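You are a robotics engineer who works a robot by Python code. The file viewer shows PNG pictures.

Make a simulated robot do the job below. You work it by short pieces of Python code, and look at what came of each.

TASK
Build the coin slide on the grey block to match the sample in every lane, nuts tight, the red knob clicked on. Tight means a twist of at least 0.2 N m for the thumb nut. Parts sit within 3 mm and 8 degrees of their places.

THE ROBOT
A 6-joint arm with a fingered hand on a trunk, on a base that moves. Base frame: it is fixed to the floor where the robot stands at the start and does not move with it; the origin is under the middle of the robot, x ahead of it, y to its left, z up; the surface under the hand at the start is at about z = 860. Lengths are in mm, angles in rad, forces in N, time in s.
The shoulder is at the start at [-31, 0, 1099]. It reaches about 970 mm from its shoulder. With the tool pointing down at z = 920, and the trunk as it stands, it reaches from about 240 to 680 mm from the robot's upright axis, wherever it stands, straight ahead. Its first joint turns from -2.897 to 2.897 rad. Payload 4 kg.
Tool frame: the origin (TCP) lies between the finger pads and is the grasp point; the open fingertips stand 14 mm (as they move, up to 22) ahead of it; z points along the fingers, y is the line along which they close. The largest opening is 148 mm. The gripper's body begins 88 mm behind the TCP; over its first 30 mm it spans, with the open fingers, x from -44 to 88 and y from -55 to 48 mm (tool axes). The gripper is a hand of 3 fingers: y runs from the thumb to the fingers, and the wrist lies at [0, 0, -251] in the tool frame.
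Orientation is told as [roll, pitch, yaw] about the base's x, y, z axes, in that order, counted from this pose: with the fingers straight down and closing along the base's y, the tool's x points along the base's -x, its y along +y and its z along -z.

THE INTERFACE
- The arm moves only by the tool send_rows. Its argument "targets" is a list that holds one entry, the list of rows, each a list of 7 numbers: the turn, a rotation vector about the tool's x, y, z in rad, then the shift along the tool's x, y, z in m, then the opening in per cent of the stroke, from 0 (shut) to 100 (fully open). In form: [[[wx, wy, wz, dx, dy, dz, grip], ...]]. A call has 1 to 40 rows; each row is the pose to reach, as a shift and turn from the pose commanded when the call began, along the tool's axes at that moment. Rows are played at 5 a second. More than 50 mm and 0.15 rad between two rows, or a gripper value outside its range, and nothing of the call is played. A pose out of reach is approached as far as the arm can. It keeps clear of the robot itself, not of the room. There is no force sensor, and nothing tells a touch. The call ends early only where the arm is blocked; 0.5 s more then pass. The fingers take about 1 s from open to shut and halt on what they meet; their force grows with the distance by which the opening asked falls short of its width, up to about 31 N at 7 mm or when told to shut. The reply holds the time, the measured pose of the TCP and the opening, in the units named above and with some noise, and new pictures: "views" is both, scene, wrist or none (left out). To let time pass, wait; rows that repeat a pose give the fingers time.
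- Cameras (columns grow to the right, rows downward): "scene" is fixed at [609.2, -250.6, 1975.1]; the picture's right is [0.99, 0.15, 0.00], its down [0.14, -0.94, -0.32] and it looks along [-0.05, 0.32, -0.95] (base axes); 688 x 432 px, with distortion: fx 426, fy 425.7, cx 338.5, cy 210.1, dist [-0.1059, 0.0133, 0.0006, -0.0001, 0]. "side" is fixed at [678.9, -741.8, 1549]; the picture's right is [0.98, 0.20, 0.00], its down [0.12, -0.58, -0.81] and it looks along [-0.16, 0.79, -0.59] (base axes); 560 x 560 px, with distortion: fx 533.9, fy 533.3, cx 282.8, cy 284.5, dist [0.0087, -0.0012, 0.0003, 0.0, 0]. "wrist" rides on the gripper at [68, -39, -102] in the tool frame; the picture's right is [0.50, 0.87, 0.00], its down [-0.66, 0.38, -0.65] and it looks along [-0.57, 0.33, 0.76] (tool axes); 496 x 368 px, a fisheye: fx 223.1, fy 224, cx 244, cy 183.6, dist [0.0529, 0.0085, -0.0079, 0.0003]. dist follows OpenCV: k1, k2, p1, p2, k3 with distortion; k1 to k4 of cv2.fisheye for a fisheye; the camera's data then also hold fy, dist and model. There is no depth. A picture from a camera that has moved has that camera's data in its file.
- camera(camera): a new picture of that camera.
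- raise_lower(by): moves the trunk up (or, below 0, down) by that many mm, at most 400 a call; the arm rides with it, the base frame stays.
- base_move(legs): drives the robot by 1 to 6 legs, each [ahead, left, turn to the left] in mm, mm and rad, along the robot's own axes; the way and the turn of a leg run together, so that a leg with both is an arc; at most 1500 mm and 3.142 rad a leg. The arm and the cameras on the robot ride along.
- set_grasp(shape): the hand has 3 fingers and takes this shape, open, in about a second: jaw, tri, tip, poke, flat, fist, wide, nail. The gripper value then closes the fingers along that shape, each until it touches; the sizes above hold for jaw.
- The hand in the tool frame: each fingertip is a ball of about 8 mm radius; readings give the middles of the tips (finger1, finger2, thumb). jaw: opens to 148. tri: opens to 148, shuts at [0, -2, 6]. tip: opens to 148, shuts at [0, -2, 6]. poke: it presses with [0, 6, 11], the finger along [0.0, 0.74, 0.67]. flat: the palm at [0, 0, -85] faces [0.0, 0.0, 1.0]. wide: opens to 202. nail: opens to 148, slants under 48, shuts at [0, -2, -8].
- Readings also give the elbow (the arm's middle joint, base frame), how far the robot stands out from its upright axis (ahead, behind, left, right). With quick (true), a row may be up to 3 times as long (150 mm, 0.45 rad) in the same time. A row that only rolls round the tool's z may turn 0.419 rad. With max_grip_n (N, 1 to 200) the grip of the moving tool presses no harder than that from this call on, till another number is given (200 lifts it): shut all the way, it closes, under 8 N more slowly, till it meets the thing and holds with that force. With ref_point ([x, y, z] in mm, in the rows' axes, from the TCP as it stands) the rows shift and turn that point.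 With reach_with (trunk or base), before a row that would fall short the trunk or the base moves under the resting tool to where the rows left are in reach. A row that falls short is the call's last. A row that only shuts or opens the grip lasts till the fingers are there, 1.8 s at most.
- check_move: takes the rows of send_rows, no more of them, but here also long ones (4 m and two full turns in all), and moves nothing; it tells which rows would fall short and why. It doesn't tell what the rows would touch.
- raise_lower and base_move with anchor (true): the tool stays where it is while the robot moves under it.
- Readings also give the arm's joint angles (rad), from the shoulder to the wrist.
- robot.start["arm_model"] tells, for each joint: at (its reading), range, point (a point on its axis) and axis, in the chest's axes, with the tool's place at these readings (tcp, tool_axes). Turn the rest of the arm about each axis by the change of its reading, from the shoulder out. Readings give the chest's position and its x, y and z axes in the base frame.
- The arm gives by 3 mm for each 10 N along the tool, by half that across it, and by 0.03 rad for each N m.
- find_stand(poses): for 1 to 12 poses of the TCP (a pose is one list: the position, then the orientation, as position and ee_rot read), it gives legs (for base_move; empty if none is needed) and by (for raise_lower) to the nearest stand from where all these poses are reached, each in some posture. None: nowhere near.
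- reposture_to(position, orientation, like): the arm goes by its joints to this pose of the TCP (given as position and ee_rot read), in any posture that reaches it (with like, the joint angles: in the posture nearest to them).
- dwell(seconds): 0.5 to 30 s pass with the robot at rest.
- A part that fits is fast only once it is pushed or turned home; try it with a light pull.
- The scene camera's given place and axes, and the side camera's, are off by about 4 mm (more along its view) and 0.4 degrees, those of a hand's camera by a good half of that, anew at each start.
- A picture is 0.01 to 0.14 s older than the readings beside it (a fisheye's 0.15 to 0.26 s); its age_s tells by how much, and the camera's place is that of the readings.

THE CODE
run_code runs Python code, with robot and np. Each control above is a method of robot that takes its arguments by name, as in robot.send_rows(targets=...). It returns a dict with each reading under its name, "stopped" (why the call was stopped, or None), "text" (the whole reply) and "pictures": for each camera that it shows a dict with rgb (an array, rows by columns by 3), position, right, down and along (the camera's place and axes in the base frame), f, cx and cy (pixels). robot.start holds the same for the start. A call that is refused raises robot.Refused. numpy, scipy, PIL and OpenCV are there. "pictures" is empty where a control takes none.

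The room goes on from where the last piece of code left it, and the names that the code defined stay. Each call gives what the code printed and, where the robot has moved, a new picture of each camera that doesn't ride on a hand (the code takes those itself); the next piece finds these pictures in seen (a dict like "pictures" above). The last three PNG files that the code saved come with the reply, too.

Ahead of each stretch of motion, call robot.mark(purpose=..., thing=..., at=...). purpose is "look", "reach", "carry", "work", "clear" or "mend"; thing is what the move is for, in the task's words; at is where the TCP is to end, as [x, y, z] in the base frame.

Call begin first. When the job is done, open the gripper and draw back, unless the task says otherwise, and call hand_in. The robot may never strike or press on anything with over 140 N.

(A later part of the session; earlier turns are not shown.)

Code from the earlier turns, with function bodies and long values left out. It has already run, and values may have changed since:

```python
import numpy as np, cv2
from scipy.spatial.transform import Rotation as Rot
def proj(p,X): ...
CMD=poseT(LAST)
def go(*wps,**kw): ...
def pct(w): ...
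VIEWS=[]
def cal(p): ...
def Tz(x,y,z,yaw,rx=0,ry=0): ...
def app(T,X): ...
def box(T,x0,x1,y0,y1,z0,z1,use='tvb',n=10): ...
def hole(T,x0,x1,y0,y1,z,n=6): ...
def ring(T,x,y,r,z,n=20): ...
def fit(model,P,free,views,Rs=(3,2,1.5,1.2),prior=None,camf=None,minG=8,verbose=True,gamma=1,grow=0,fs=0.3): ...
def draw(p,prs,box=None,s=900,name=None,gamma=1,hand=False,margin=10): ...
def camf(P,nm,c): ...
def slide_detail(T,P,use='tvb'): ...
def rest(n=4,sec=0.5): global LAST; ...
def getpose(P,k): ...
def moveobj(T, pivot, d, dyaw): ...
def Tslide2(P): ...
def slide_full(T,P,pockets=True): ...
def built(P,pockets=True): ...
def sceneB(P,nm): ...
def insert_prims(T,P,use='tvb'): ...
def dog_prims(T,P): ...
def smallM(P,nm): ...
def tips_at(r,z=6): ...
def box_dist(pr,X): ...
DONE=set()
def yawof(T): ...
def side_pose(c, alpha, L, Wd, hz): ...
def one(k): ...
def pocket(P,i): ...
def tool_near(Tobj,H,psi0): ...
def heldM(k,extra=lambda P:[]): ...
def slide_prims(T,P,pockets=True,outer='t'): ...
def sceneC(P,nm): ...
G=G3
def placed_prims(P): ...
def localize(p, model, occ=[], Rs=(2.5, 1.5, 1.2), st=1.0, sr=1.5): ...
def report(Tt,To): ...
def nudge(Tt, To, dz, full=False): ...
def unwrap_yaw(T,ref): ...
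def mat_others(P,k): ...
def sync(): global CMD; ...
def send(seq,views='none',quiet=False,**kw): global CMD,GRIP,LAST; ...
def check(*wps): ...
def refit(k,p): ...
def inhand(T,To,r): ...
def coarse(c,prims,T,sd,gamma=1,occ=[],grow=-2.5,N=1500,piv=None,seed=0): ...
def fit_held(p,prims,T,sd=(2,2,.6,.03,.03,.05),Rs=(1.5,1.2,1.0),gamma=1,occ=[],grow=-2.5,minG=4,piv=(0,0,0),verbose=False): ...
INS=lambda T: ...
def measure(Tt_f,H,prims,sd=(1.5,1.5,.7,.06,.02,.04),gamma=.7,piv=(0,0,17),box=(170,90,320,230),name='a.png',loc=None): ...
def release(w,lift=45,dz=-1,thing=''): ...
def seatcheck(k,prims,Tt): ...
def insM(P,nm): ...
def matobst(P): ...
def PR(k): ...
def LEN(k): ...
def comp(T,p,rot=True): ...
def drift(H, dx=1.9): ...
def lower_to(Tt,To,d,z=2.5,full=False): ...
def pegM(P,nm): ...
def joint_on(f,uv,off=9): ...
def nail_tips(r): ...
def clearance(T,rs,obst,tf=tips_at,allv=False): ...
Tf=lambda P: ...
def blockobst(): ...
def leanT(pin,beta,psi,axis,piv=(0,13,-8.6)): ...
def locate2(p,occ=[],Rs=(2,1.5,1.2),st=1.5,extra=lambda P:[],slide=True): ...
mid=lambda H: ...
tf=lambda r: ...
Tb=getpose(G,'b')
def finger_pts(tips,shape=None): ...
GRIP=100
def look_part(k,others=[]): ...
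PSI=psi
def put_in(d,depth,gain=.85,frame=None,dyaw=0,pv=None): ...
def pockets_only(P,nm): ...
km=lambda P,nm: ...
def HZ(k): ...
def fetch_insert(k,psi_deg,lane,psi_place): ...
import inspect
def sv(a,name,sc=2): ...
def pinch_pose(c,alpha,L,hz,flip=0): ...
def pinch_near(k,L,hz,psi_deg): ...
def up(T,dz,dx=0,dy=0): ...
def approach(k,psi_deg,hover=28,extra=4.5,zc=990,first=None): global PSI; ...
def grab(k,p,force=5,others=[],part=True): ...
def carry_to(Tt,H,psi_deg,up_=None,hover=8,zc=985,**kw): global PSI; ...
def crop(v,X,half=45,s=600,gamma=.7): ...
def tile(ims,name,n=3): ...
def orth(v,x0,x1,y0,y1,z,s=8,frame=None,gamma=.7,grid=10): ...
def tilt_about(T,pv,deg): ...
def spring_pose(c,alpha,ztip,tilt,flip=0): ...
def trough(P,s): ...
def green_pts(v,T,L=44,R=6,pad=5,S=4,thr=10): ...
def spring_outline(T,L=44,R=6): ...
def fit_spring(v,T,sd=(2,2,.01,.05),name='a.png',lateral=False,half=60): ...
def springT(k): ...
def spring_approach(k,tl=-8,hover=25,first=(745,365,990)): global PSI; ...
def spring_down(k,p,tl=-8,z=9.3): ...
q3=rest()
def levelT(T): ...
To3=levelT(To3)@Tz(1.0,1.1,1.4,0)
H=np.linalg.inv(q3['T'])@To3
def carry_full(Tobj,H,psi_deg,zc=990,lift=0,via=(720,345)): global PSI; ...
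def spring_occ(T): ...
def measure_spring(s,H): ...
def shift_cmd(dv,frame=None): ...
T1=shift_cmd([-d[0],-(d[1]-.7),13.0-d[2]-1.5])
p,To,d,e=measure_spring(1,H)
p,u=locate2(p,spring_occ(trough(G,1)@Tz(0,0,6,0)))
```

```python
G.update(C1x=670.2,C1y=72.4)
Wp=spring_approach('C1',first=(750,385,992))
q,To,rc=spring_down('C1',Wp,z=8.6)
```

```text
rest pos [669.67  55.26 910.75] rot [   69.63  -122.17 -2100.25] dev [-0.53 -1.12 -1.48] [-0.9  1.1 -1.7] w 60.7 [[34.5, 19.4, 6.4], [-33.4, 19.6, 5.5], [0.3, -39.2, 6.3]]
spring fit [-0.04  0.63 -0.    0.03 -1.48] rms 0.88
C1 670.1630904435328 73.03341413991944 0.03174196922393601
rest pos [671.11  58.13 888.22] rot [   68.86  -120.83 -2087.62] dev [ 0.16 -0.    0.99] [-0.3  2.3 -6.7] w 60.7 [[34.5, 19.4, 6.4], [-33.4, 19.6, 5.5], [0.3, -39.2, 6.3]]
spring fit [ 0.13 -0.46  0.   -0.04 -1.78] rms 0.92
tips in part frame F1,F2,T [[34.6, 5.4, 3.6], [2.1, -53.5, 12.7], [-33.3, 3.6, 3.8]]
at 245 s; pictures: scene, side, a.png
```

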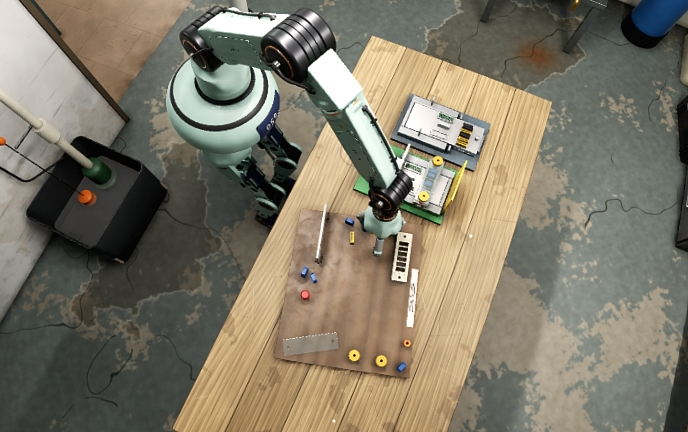

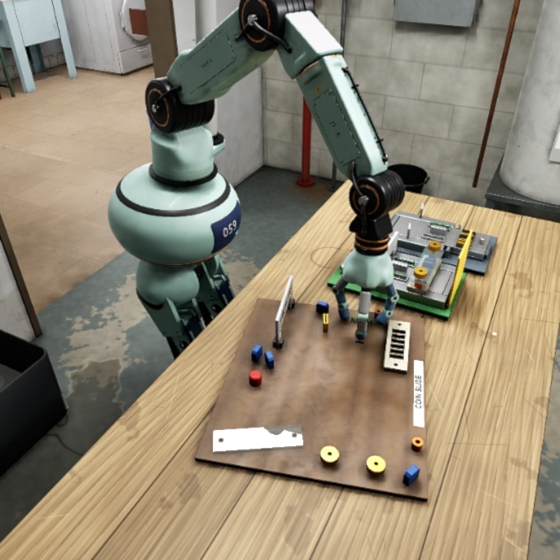

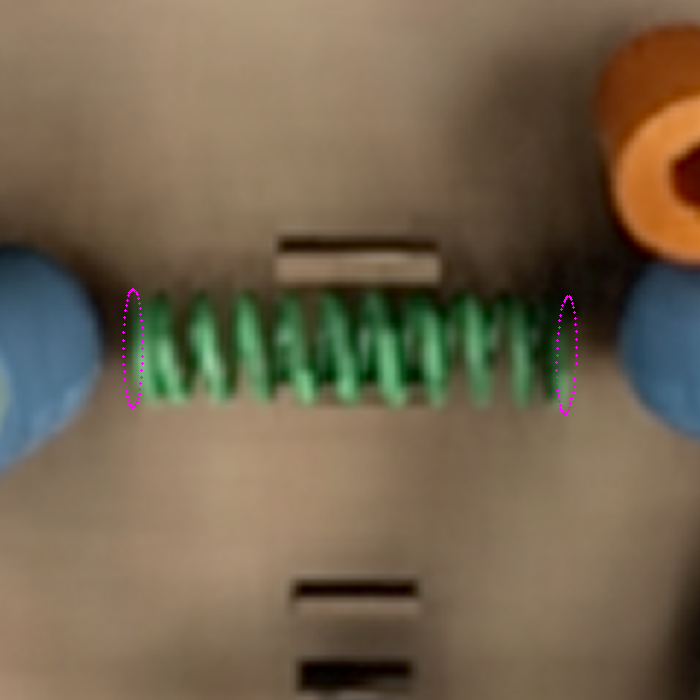

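```python
T1=up(CMD,-0.8,-0.4,-0.4)
send([(T1,GRIP),(T1,pct(39)),(T1,pct(39)),(T1,pct(39))],max_grip_n=5)
Tt=trough(G,-1)
robot.mark(purpose='carry',thing='spring',at=spring_pose(Tt[:2,3],G['ba'],Tt[2,3]+15,-8,0)[0][:3,3].tolist())
go(dict(T=up(CMD,10),v=5,b=3),dict(T=up(CMD,32),v=12),quiet=True)
q3=rest(); To3=fit_spring(q3,q3['T']@H,lateral=True,sd=(.01,2,.01,.03)); tp=inhand(q3['T'],To3,q3['r'])
```

```text
t 246.1 pos [670.5, 58.2, 886.6] dev [-0.05  0.46  0.17] w 44.7 tips [[25.0, 16.6, 6.1], [-21.3, 12.0, 3.7], [-0.1, -31.3, 5.8]]
rest pos [670.19  57.13 919.22] rot [   68.85  -121.7  -2081.15] dev [-0.36 -0.61  0.8 ] [-1.   2.7 -0.2] w 43.9 [[25.4, 15.8, 6.4], [-21.3, 12.0, 3.7], [-0.1, -31.3, 5.8]]
spring fit [-0.    0.31 -0.   -0.02 -0.66] rms 0.47
tips in part frame F1,F2,T [[26.9, 1.9, 0.7], [1.3, -36.6, 8.7], [-26.7, 1.9, 1.1]]
at 248 s; pictures: scene, side, a.png
```

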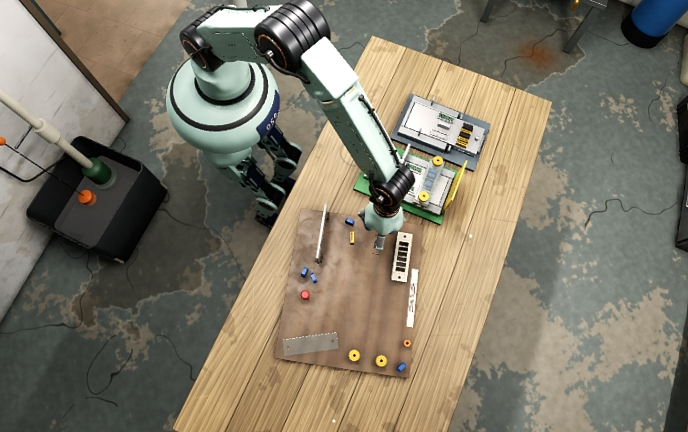

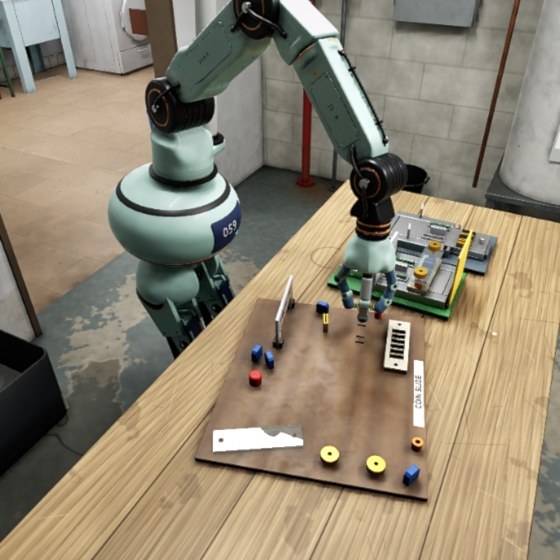

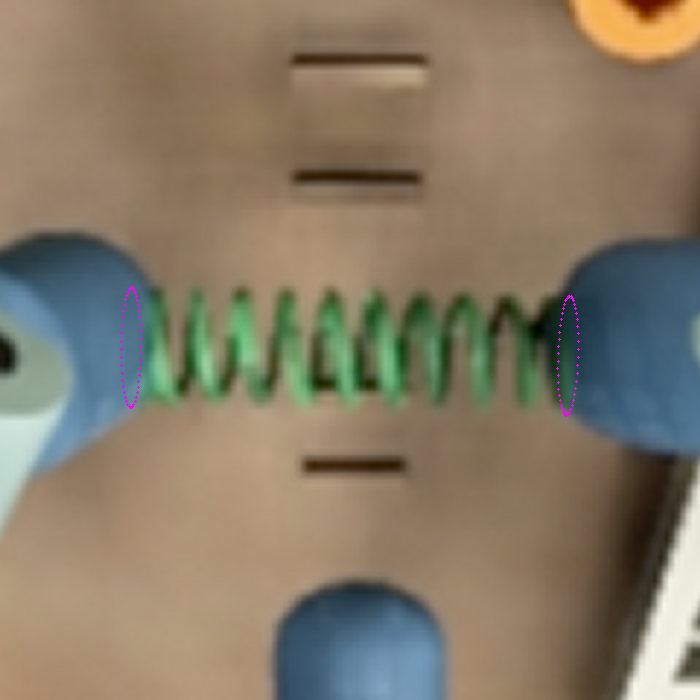

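```python
H=np.linalg.inv(q3['T'])@levelT(To3)@Tz(0,0,0,0.008)
carry_full(trough(G,-1)@Tz(0,0,27,0),H,-136); DONE.add('C1')
p,To,d,e=measure_spring(-1,H)
```

```text
rest pos [807.92 372.15 929.72] rot [   64.89  -120.58 -2343.49] dev [ 0.14  0.74 -0.01] [3.5 2.  2.5] w 43.9 [[25.4, 15.8, 6.4], [-21.3, 12.0, 3.7], [-0.1, -31.3, 5.8]]
view shift [ 0.37  0.18 -0.81  0.86  2.45 -1.64] slide 63.0 0.53 0.0036
spring fit [ 0.   -0.27 -0.   -0.01 -1.52] rms 1.41
part in target frame [ 0.04  0.58 26.21] roll,pitch,yaw mrad [ 3.  6. -5.]
tips in part frame F1,F2,T [[26.9, 2.1, 0.7], [1.3, -36.4, 8.8], [-26.7, 2.3, 1.2]]
at 252 s; pictures: scene, side, a.png
```

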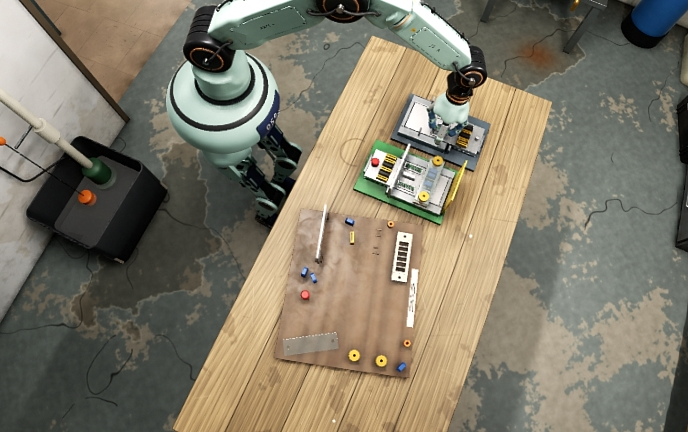

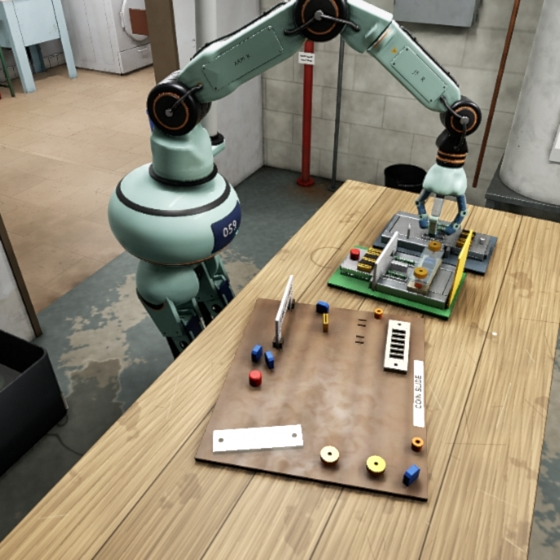

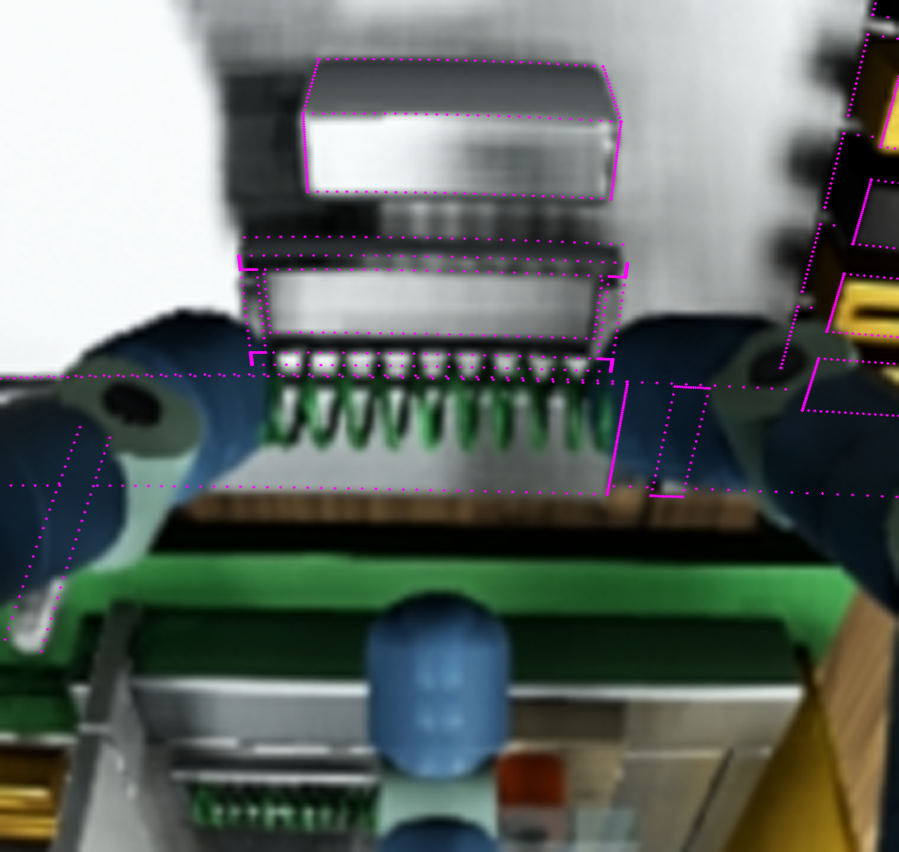

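```python
T1=shift_cmd([-d[0],-(d[1]+.6),13.6-d[2]-0.3])
go(dict(T=up(T1,7),v=4,b=2),dict(T=T1,v=3.5),quiet=True)
p,To,d,e=measure_spring(-1,H)
if abs(d[0])<1.2 and abs(d[1])<2.5 and d[2]<15.5:
    release(57,dz=0,thing='spring',lift=45)
    p=rest(); p,u=locate2(p,spring_occ(trough(G,1)@Tz(0,0,6,0))+spring_occ(trough(G,-1)@Tz(0,0,6,0))); G.update(u)
    To=fit_spring(p,trough(G,-1)@Tz(0,0,6,0),name='b.png'); sv(p['rgb'],'a.png',2)
```

```text
rest pos [807.22 369.95 918.37] rot [   66.54  -118.63 -2342.91] dev [-0.2  -0.33  1.55] [ 3.8 -0.5  3.3] w 44.1 [[25.4, 15.8, 6.4], [-21.3, 12.0, 3.7], [-0.1, -31.3, 5.8]]
view shift [ 0.89  1.06 -0.55  1.79  4.43 -1.55] slide 62.97 0.72 0.0017
spring fit [ 0.   -0.81 -0.   -0.03 -1.56] rms 0.59
part in target frame [ 0.3  -1.46 15.13] roll,pitch,yaw mrad [  4.   5. -22.]
tips in part frame F1,F2,T [[26.8, 3.2, 0.7], [2.0, -35.8, 8.8], [-26.7, 2.3, 1.2]]
rest pos [802.12 370.48 961.51] rot [    0.3     -3.77 -2346.26] dev [-0.3   0.19 -0.31] [-2.9  2.4  0.2] w 57.5 [[32.0, 18.8, 5.4], [-31.0, 17.9, 5.4], [-0.9, -36.8, 6.3]]
view shift [ 0.    0.12  0.54  1.7   0.58 -1.22] slide 62.78 0.39 0.0043
spring fit [ 0.23 -0.92  0.    0.03 -0.83] rms 1.1
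at 257 s; pictures: scene, side, b.png, a.png
```

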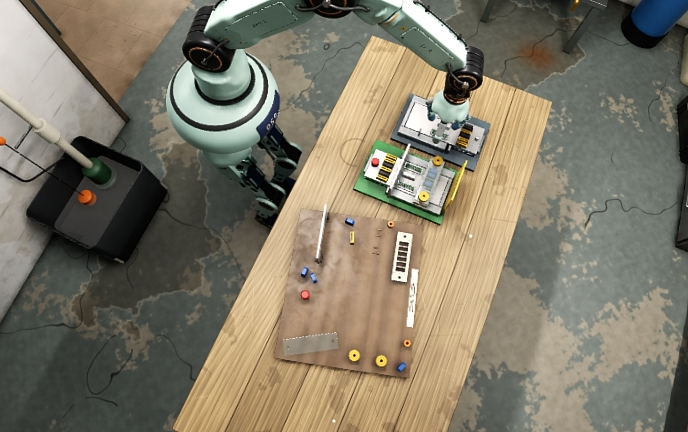

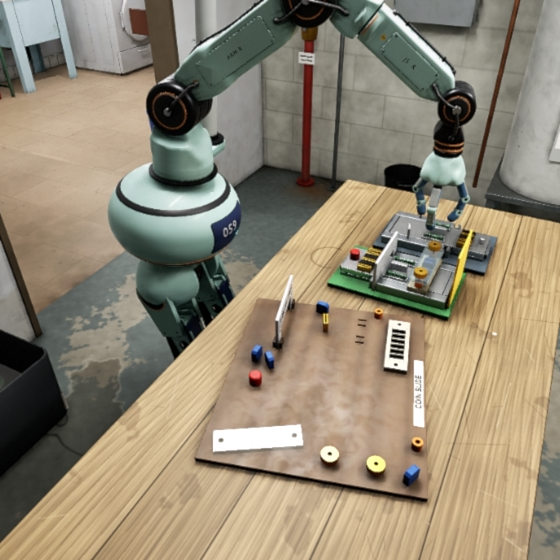

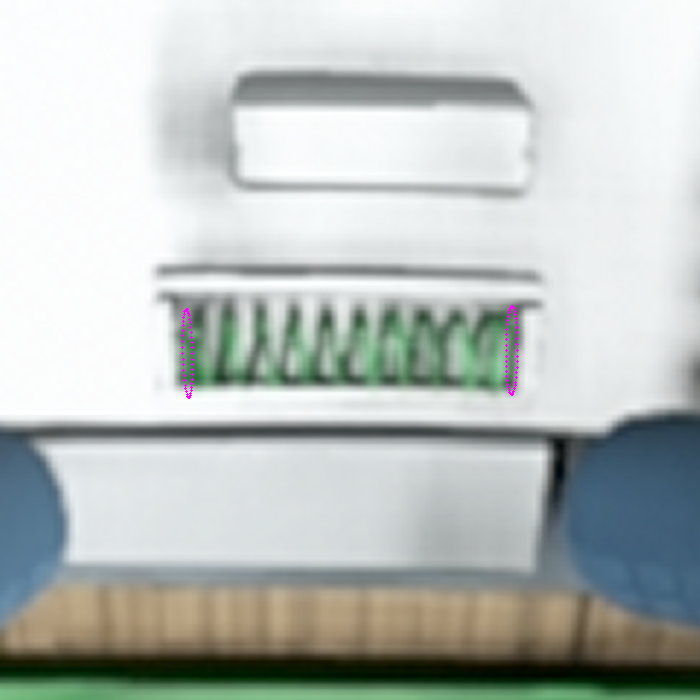

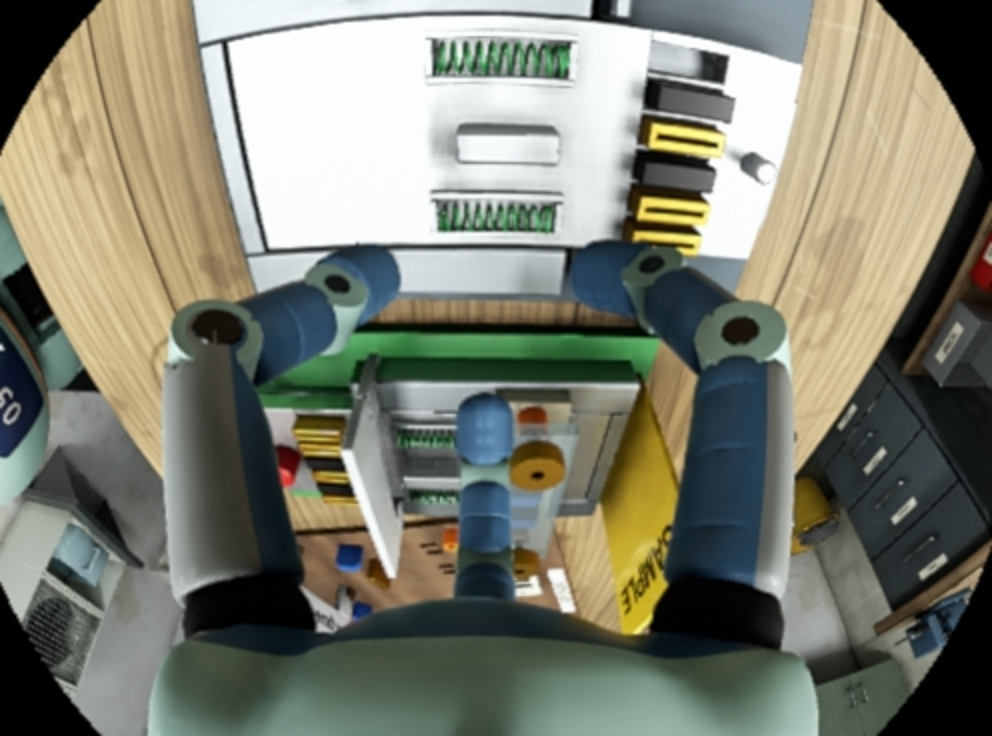

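```python
def best_views(X,n=6,marg=15):
    o=[]
    for i,v in enumerate(VIEWS):
        if 'T' not in v: continue
        c=cal(v); px=proj(c,np.array([X],float))[0]; dv=np.array(X)-c['position']
        if marg<px[0]<496-marg and marg<px[1]<250 and dv@np.array(c['along'])>0: o.append((round(np.linalg.norm(dv)),i))
    return sorted(o)[:n]
Tb=getpose(G,'b'); Tr=getpose(G,'r')
ims=[]
for s in(1,-1):
    X=app(Tb,np.array([[0,s*56.2,36.]]))[0]; bv=best_views(X,8); print(bv)
    ims+=[crop(VIEWS[i],X,2300/dd*2.2,380,.8) for dd,i in bv[:8]]
tile(ims,'a.png',4)
ims=[]
for s in(1,-1):
    X=app(Tr,np.array([[0,s*56.2,0.]]))[0]; bv=best_views(X,4); print(bv)
    ims+=[crop(VIEWS[i],X,2300/dd*2.6,380,1) for dd,i in bv[:4]]
tile(ims,'b.png',4)
```

```text
[(109, 11), (115, 10), (124, 9), (145, 69), (149, 6), (151, 68), (154, 26), (158, 7)]
[(100, 11), (105, 10), (116, 9), (120, 6), (145, 75), (154, 41), (154, 74), (158, 40)]
[(125, 66), (127, 65), (146, 64), (148, 72)]
[(186, 29), (187, 66), (188, 65), (190, 52)]
at 257 s; pictures: a.png, b.png
```

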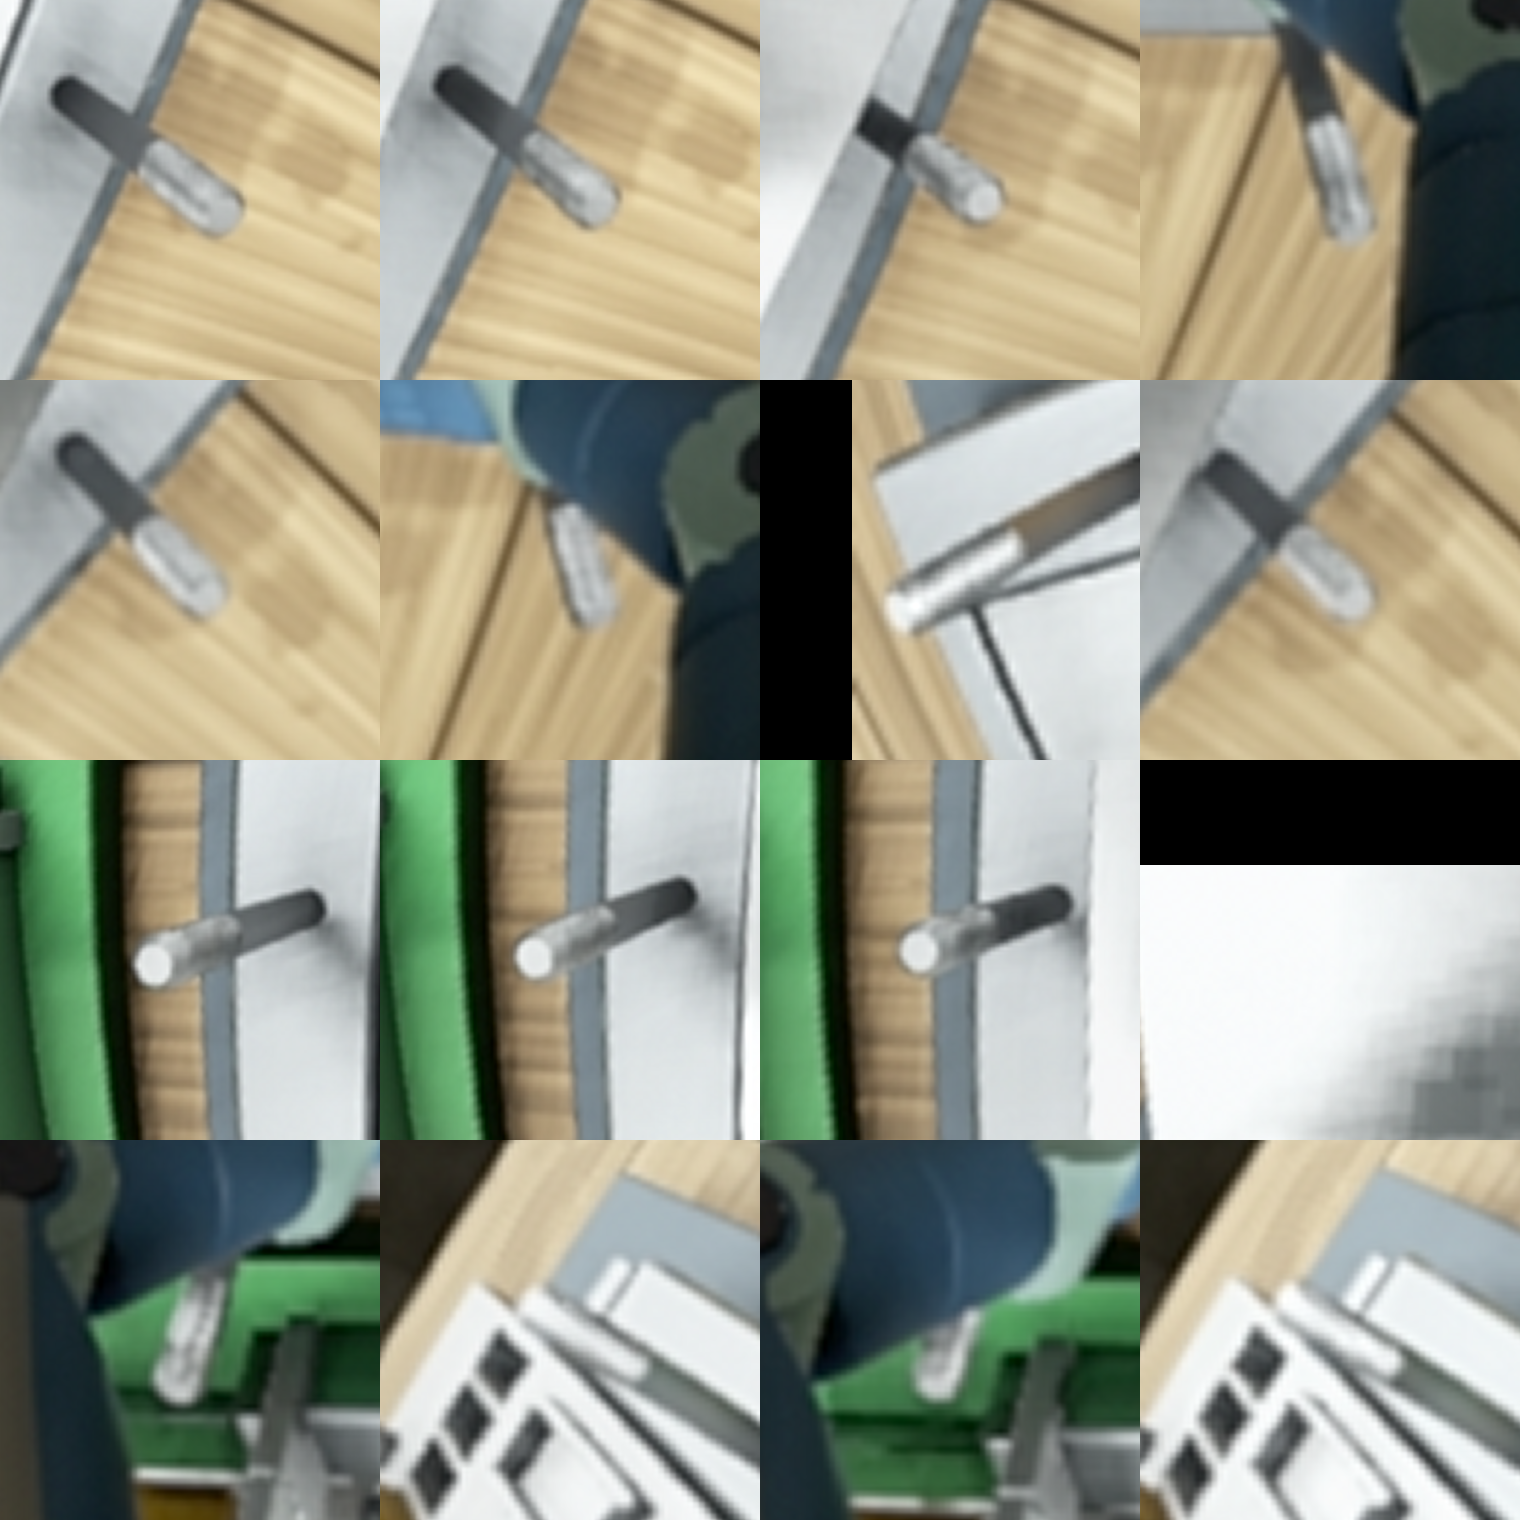

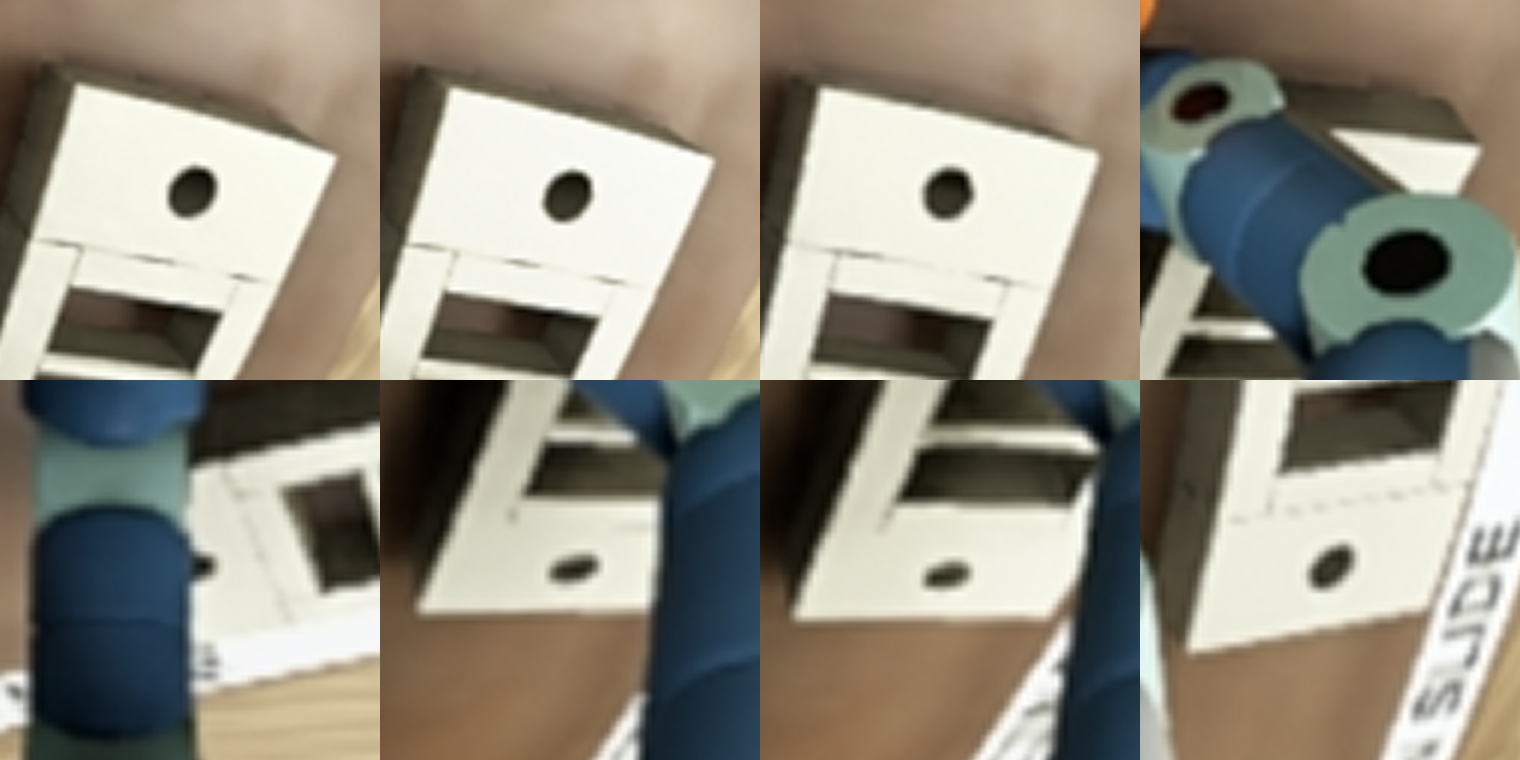

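```python
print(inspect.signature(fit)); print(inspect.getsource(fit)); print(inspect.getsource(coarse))
Tr=getpose(G,'r')
tile([orth(VIEWS[i],-26,26,30,72,0,12,frame=Tr,gamma=1,grid=5) for i in(64,65,66)],'a.png')
tile([orth(VIEWS[i],-8,8,s*56.2-8,s*56.2+8,44,30,frame=Tb,gamma=1,grid=2) for s in(1,-1) for i in(9,10,11)],'b.png')
```

```text
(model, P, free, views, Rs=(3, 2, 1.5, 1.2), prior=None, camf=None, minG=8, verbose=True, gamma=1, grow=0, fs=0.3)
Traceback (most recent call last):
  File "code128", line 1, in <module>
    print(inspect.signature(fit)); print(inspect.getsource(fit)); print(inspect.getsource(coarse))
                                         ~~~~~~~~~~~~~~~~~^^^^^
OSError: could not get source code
at 257 s; pictures: none, as the robot has not moved
```

```python
Tr=getpose(G,'r')
tile([orth(VIEWS[i],-24,24,30,72,0,11,frame=Tr,gamma=1,grid=5) for i in(64,65,66)],'a.png')
tile([orth(VIEWS[i],-8,8,s*56.2-8,s*56.2+8,44,30,frame=Tb,gamma=1,grid=2) for s in(1,-1) for i in(9,10,11)],'b.png')
```

```text
at 257 s; pictures: a.png, b.png
```

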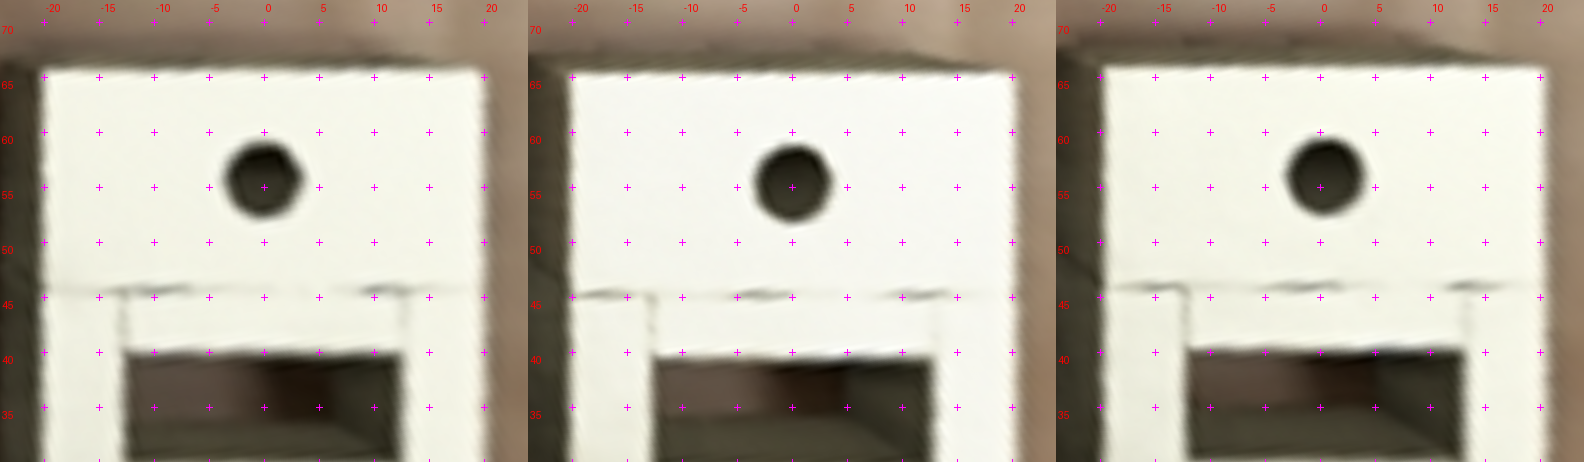

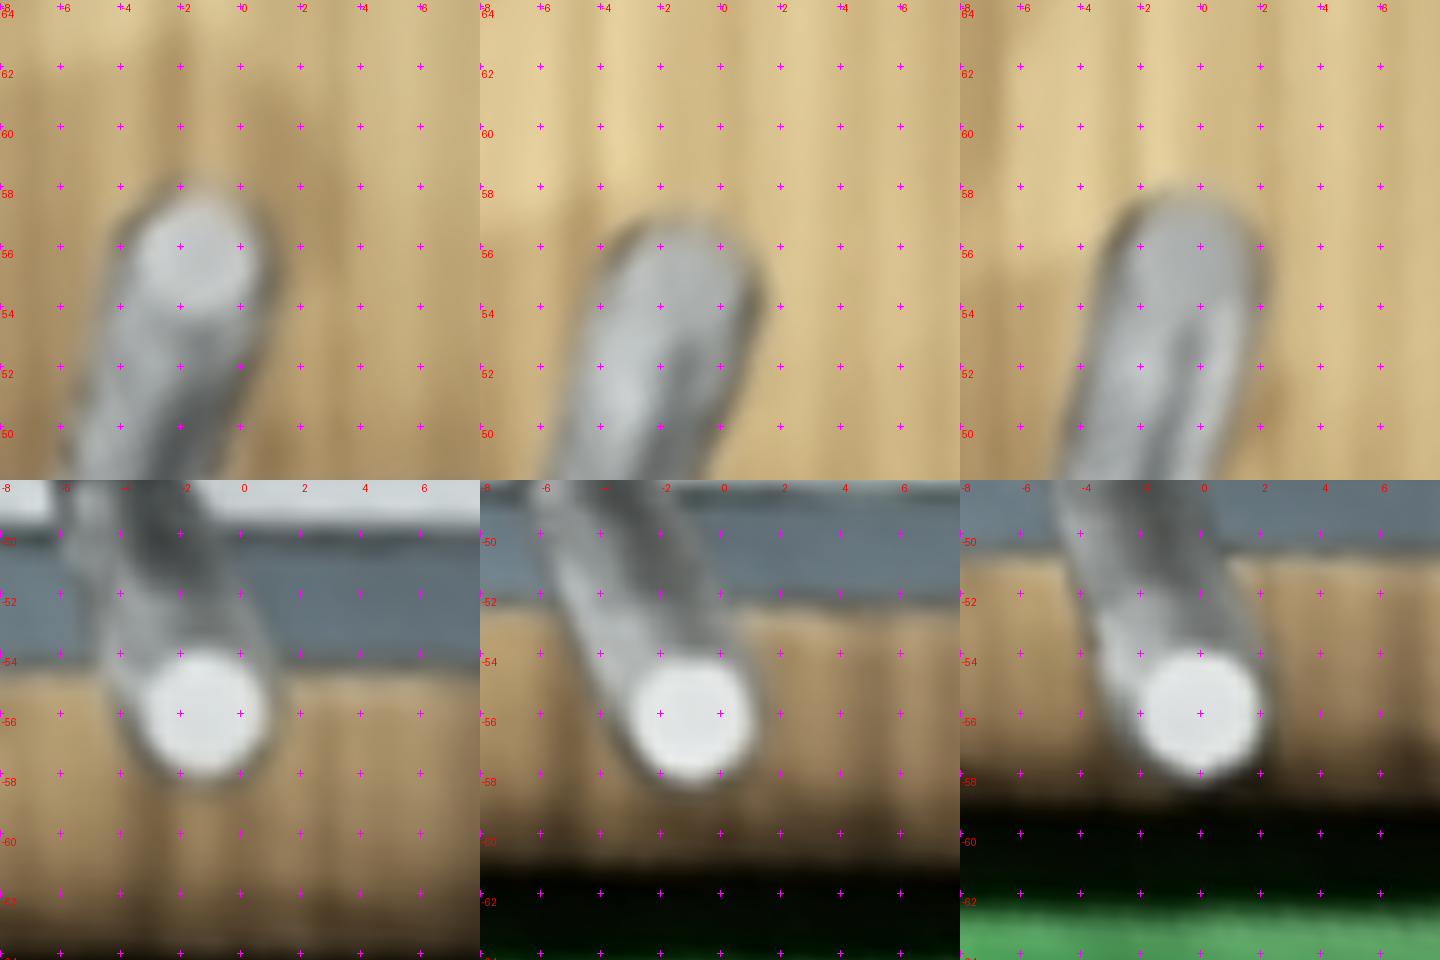

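```python
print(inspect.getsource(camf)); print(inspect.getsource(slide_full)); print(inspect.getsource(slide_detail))
P=dict(G); P.update(rW=40.2,rL=132,rr=3.6,qL=25.3,qW=10.5,rH=10.8,rstud=112.0)
def rack2(T,P,outer='tb'):
    o=[box(T,-P['rW']/2,P['rW']/2,-P['rL']/2,P['rL']/2,-P['rH'],0,outer,14)]
    o+=[ring(T,0,s*P['rstud']/2,P['rr'],0,16) for s in (-1,1)]
    o+=[hole(T,-P['qL']/2,P['qL']/2,(i-2.5)*P['qp']-P['qW']/2,(i-2.5)*P['qp']+P['qW']/2,0,4) for i in range(6)]
    return o
P['qp']=14.
vs={'V%d'%i:VIEWS[i] for i in(28,29,51,52,57,58,64,65,66)}
f=dict(rx=2,ry=2,rz=1,ra=.02,rW=.5,rL=1,rr=.5,qL=.5,qW=.5,rH=1,rstud=1,qp=.1); pr={}
for n in vs:
    for i in range(6): P['%s_%d'%(n,i)]=0; f['%s_%d'%(n,i)]=.8 if i<3 else 2; pr['%s_%d'%(n,i)]=0
P=fit(lambda P,nm:rack2(getpose(P,'r'),P),P,f,vs,Rs=(2.5,2,1.5,1.2),camf=camf,prior=pr,verbose=False)
print({k:round(P[k],3) for k in f if k[0]!='V'})
for n in vs: print(n,np.round([P['%s_%d'%(n,i)] for i in range(6)],1))
PRK=P
draw(camf(P,'V52',VIEWS[52]),rack2(getpose(P,'r'),P),(300,0,496,230),900,'a.png')
draw(camf(P,'V64',VIEWS[64]),rack2(getpose(P,'r'),P),(260,40,440,240),900,'b.png')
```

```text
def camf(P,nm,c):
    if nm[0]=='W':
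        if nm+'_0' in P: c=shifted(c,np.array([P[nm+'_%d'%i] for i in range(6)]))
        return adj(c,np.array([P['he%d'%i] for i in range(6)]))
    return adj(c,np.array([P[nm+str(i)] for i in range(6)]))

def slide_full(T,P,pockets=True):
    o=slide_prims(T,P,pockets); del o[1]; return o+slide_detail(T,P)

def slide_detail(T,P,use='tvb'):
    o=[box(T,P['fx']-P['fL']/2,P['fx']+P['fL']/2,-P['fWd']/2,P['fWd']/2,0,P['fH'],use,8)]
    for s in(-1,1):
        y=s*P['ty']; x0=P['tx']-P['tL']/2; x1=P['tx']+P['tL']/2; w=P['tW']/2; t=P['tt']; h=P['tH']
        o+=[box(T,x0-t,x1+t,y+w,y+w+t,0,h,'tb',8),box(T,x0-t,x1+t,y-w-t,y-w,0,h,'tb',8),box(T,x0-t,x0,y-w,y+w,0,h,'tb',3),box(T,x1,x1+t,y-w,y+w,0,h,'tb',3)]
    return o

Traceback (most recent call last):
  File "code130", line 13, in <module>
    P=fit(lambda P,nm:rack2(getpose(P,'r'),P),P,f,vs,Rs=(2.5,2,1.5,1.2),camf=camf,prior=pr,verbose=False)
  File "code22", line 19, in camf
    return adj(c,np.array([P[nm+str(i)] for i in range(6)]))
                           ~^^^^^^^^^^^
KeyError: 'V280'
at 257 s; pictures: none, as the robot has not moved
```

```python
P=dict(G); P.update(rW=40.2,rL=132,rr=3.6,qL=25.3,qW=10.5,rH=10.8,rstud=112.0,qp=14.)
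vs={'WV%d'%i:VIEWS[i] for i in(28,29,51,52,57,58,64,65,66)}
f=dict(rx=2,ry=2,rz=1,ra=.02,rW=.5,rL=1,rr=.5,qL=.5,qW=.5,rH=1,rstud=1,qp=.1); pr={}
for n in vs:
    for i in range(6): P['%s_%d'%(n,i)]=0; f['%s_%d'%(n,i)]=.8 if i<3 else 2; pr['%s_%d'%(n,i)]=0
P=fit(lambda P,nm:rack2(getpose(P,'r'),P),P,f,vs,Rs=(2.5,2,1.5,1.2),camf=camf,prior=pr,verbose=False)
print({k:round(P[k],3) for k in f if k[0]!='W'})
for n in vs: print(n,np.round([P['%s_%d'%(n,i)] for i in range(6)],1))
PRK=P
draw(camf(P,'WV52',VIEWS[52]),rack2(getpose(P,'r'),P),(300,0,496,230),900,'a.png')
draw(camf(P,'WV64',VIEWS[64]),rack2(getpose(P,'r'),P),(260,40,440,240),900,'b.png')
```

```text
{'rx': np.float64(740.278), 'ry': np.float64(14.307), 'rz': np.float64(880.454), 'ra': np.float64(-0.03), 'rW': np.float64(40.26), 'rL': np.float64(132.137), 'rr': np.float64(3.329), 'qL': np.float64(25.329), 'qW': np.float64(10.659), 'rH': np.float64(10.279), 'rstud': np.float64(111.986), 'qp': np.float64(13.978)}
WV28 [-0.3 -0.6 -0.5 -0.2  0.2 -0.3]
WV29 [ 0.5 -0.3  0.2 -0.9 -0.4  0.1]
WV51 [-0.   0.2 -0.3  1.   0.3  0.1]
WV52 [-0.4 -0.1  0.4  1.3 -0.4 -0.1]
WV57 [ 0.2 -0.4 -0.1  0.1  0.2 -0.4]
WV58 [ 0.2  0.2  0.1  0.1 -0.2 -0. ]
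WV64 [ 0.   0.4  0.3  1.  -0.   0.5]
WV65 [ 0.4  0.5 -0.5  1.3  0.4  0.3]
WV66 [-0.6  0.2  0.3  1.1 -0.  -0.4]
at 257 s; pictures: a.png, b.png
```

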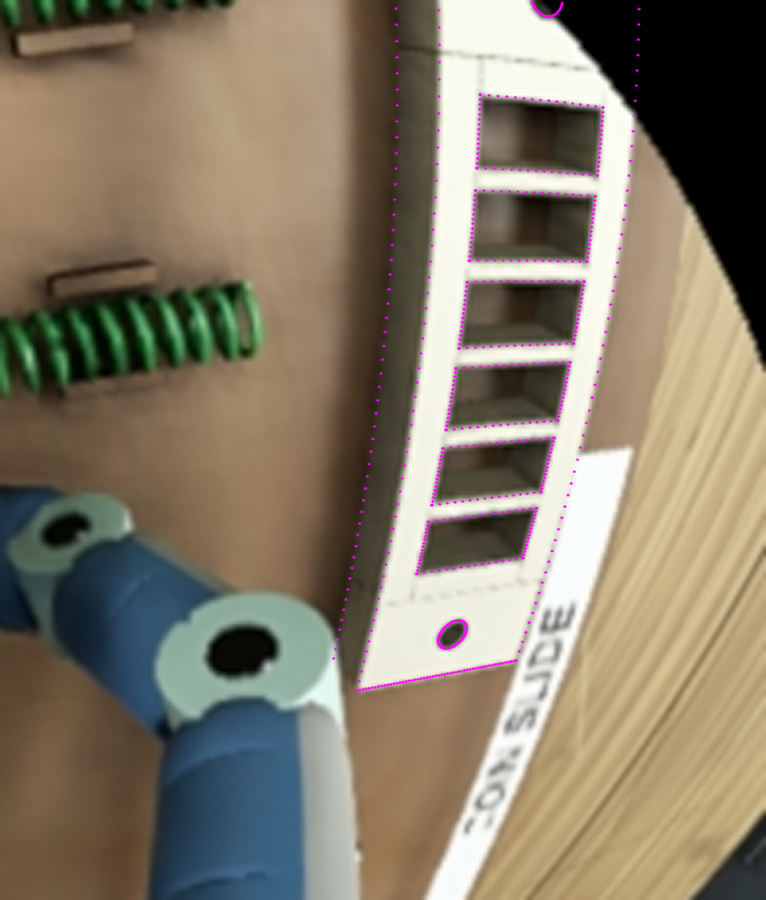

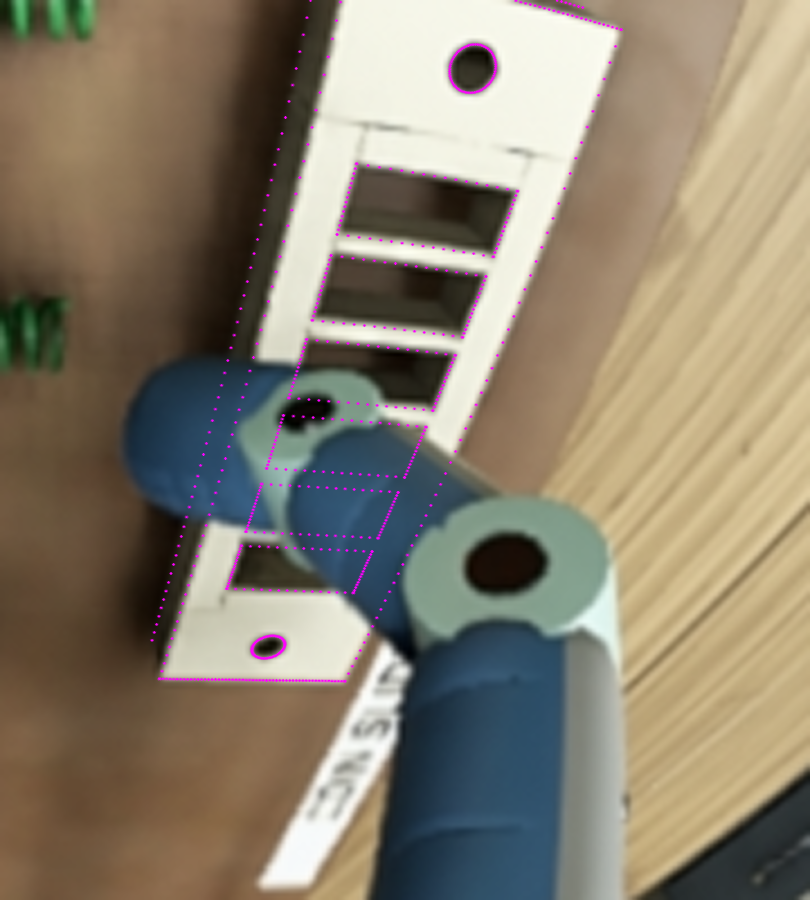

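```python
for k_ in('rx','ry','rz','ra','rW','rL','rr','qL','qW','rH','rstud','qp'): G[k_]=PRK[k_]
vis=[]
for i,v in enumerate(VIEWS):
    if 'T' not in v or v['T'][1,3]<300: continue
    c=cal(v); o=[]
    for s in(1,-1):
        X=app(Tb,np.array([[0,s*56,40.],[0,s*56,5]])); px=proj(c,X); o.append(tuple(px[0].round().astype(int).tolist()))
    print(i,v['T'][:3,3].round(),round(yawof(v['T']),2),o)
```

```text
6 [824. 414. 942.] -0.28 [(366, 129), (193, 19)]
7 [827. 415. 954.] -0.28 [(359, 116), (196, 14)]
8 [826. 415. 975.] -0.65 [(331, 68), (158, 43)]
9 [825. 415. 929.] -0.62 [(365, 95), (130, 52)]
10 [822. 415. 916.] -0.6 [(376, 113), (120, 63)]
11 [827. 415. 911.] -0.6 [(385, 109), (111, 55)]
12 [814. 401. 984.] -0.46 [(349, 101), (205, 44)]
15 [883. 419. 917.] 2.34 [(209, 281), (327, 278)]
16 [878. 417. 916.] 2.35 [(203, 280), (323, 278)]
17 [881. 416. 909.] 2.35 [(202, 288), (324, 286)]
18 [872. 417. 961.] 2.45 [(195, 234), (303, 240)]
24 [884. 392. 923.] -2.38 [(24, 110), (96, 234)]
25 [882. 391. 914.] -2.41 [(18, 114), (93, 246)]
26 [881. 390. 908.] -2.41 [(12, 117), (91, 252)]
27 [876. 390. 951.] -2.41 [(59, 88), (116, 209)]
30 [880. 378. 926.] -2.39 [(18, 86), (90, 221)]
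31 [879. 374. 914.] -2.36 [(1, 80), (78, 226)]
32 [878. 376. 909.] -2.36 [(-4, 86), (77, 233)]
33 [877. 375. 912.] -2.36 [(-9, 86), (76, 238)]
34 [878. 374. 910.] -2.36 [(-14, 87), (73, 239)]
35 [872. 375. 953.] -2.36 [(55, 54), (106, 190)]
36 [876. 363. 934.] -0.27 [(465, 91), (339, -59)]
37 [876. 364. 893.] -0.27 [(477, 106), (441, -55)]
38 [876. 365. 892.] -0.27 [(478, 106), (442, -57)]
39 [879. 370. 923.] -0.27 [(443, 73), (359, -78)]
40 [718. 441. 926.] 1.27 [(194, 175), (263, 57)]
41 [718. 439. 918.] 1.27 [(180, 173), (249, 52)]
42 [689. 448. 929.] 1.27 [(191, 155), (253, 50)]
43 [731. 437. 942.] -0.83 [(317, 201), (169, 204)]
44 [728. 435. 916.] -0.84 [(330, 229), (165, 235)]
45 [879. 376. 930.] -2.37 [(13, 80), (86, 221)]
46 [878. 375. 919.] -2.33 [(1, 75), (76, 226)]
47 [878. 375. 912.] -2.31 [(-9, 76), (71, 233)]
48 [878. 376. 913.] -2.31 [(-8, 76), (71, 232)]
49 [879. 374. 911.] -2.31 [(-13, 75), (68, 233)]
50 [872. 375. 956.] -2.31 [(59, 43), (102, 182)]
53 [877. 362. 933.] -2.37 [(18, 52), (82, 198)]
54 [873. 363. 920.] -2.38 [(4, 59), (79, 212)]
55 [875. 362. 911.] -2.37 [(-10, 63), (70, 219)]
56 [868. 359. 954.] -2.37 [(48, 31), (98, 175)]
60 [870. 351. 932.] -2.36 [(16, 26), (76, 185)]
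61 [871. 351. 920.] -2.38 [(-2, 38), (70, 199)]
62 [870. 351. 911.] -2.38 [(-15, 41), (64, 208)]
63 [867. 349. 954.] -2.38 [(43, 20), (94, 167)]
68 [828. 454. 929.] 0.78 [(322, 190), (386, -6)]
69 [827. 452. 917.] 0.78 [(326, 208), (403, 3)]
70 [823. 452. 960.] 0.78 [(307, 166), (334, -1)]
74 [808. 372. 930.] -2.34 [(98, -5), (156, 190)]
75 [807. 370. 918.] -2.34 [(81, -7), (151, 202)]
76 [802. 370. 962.] -2.35 [(150, -10), (174, 159)]
at 257 s; pictures: none, as the robot has not moved
```

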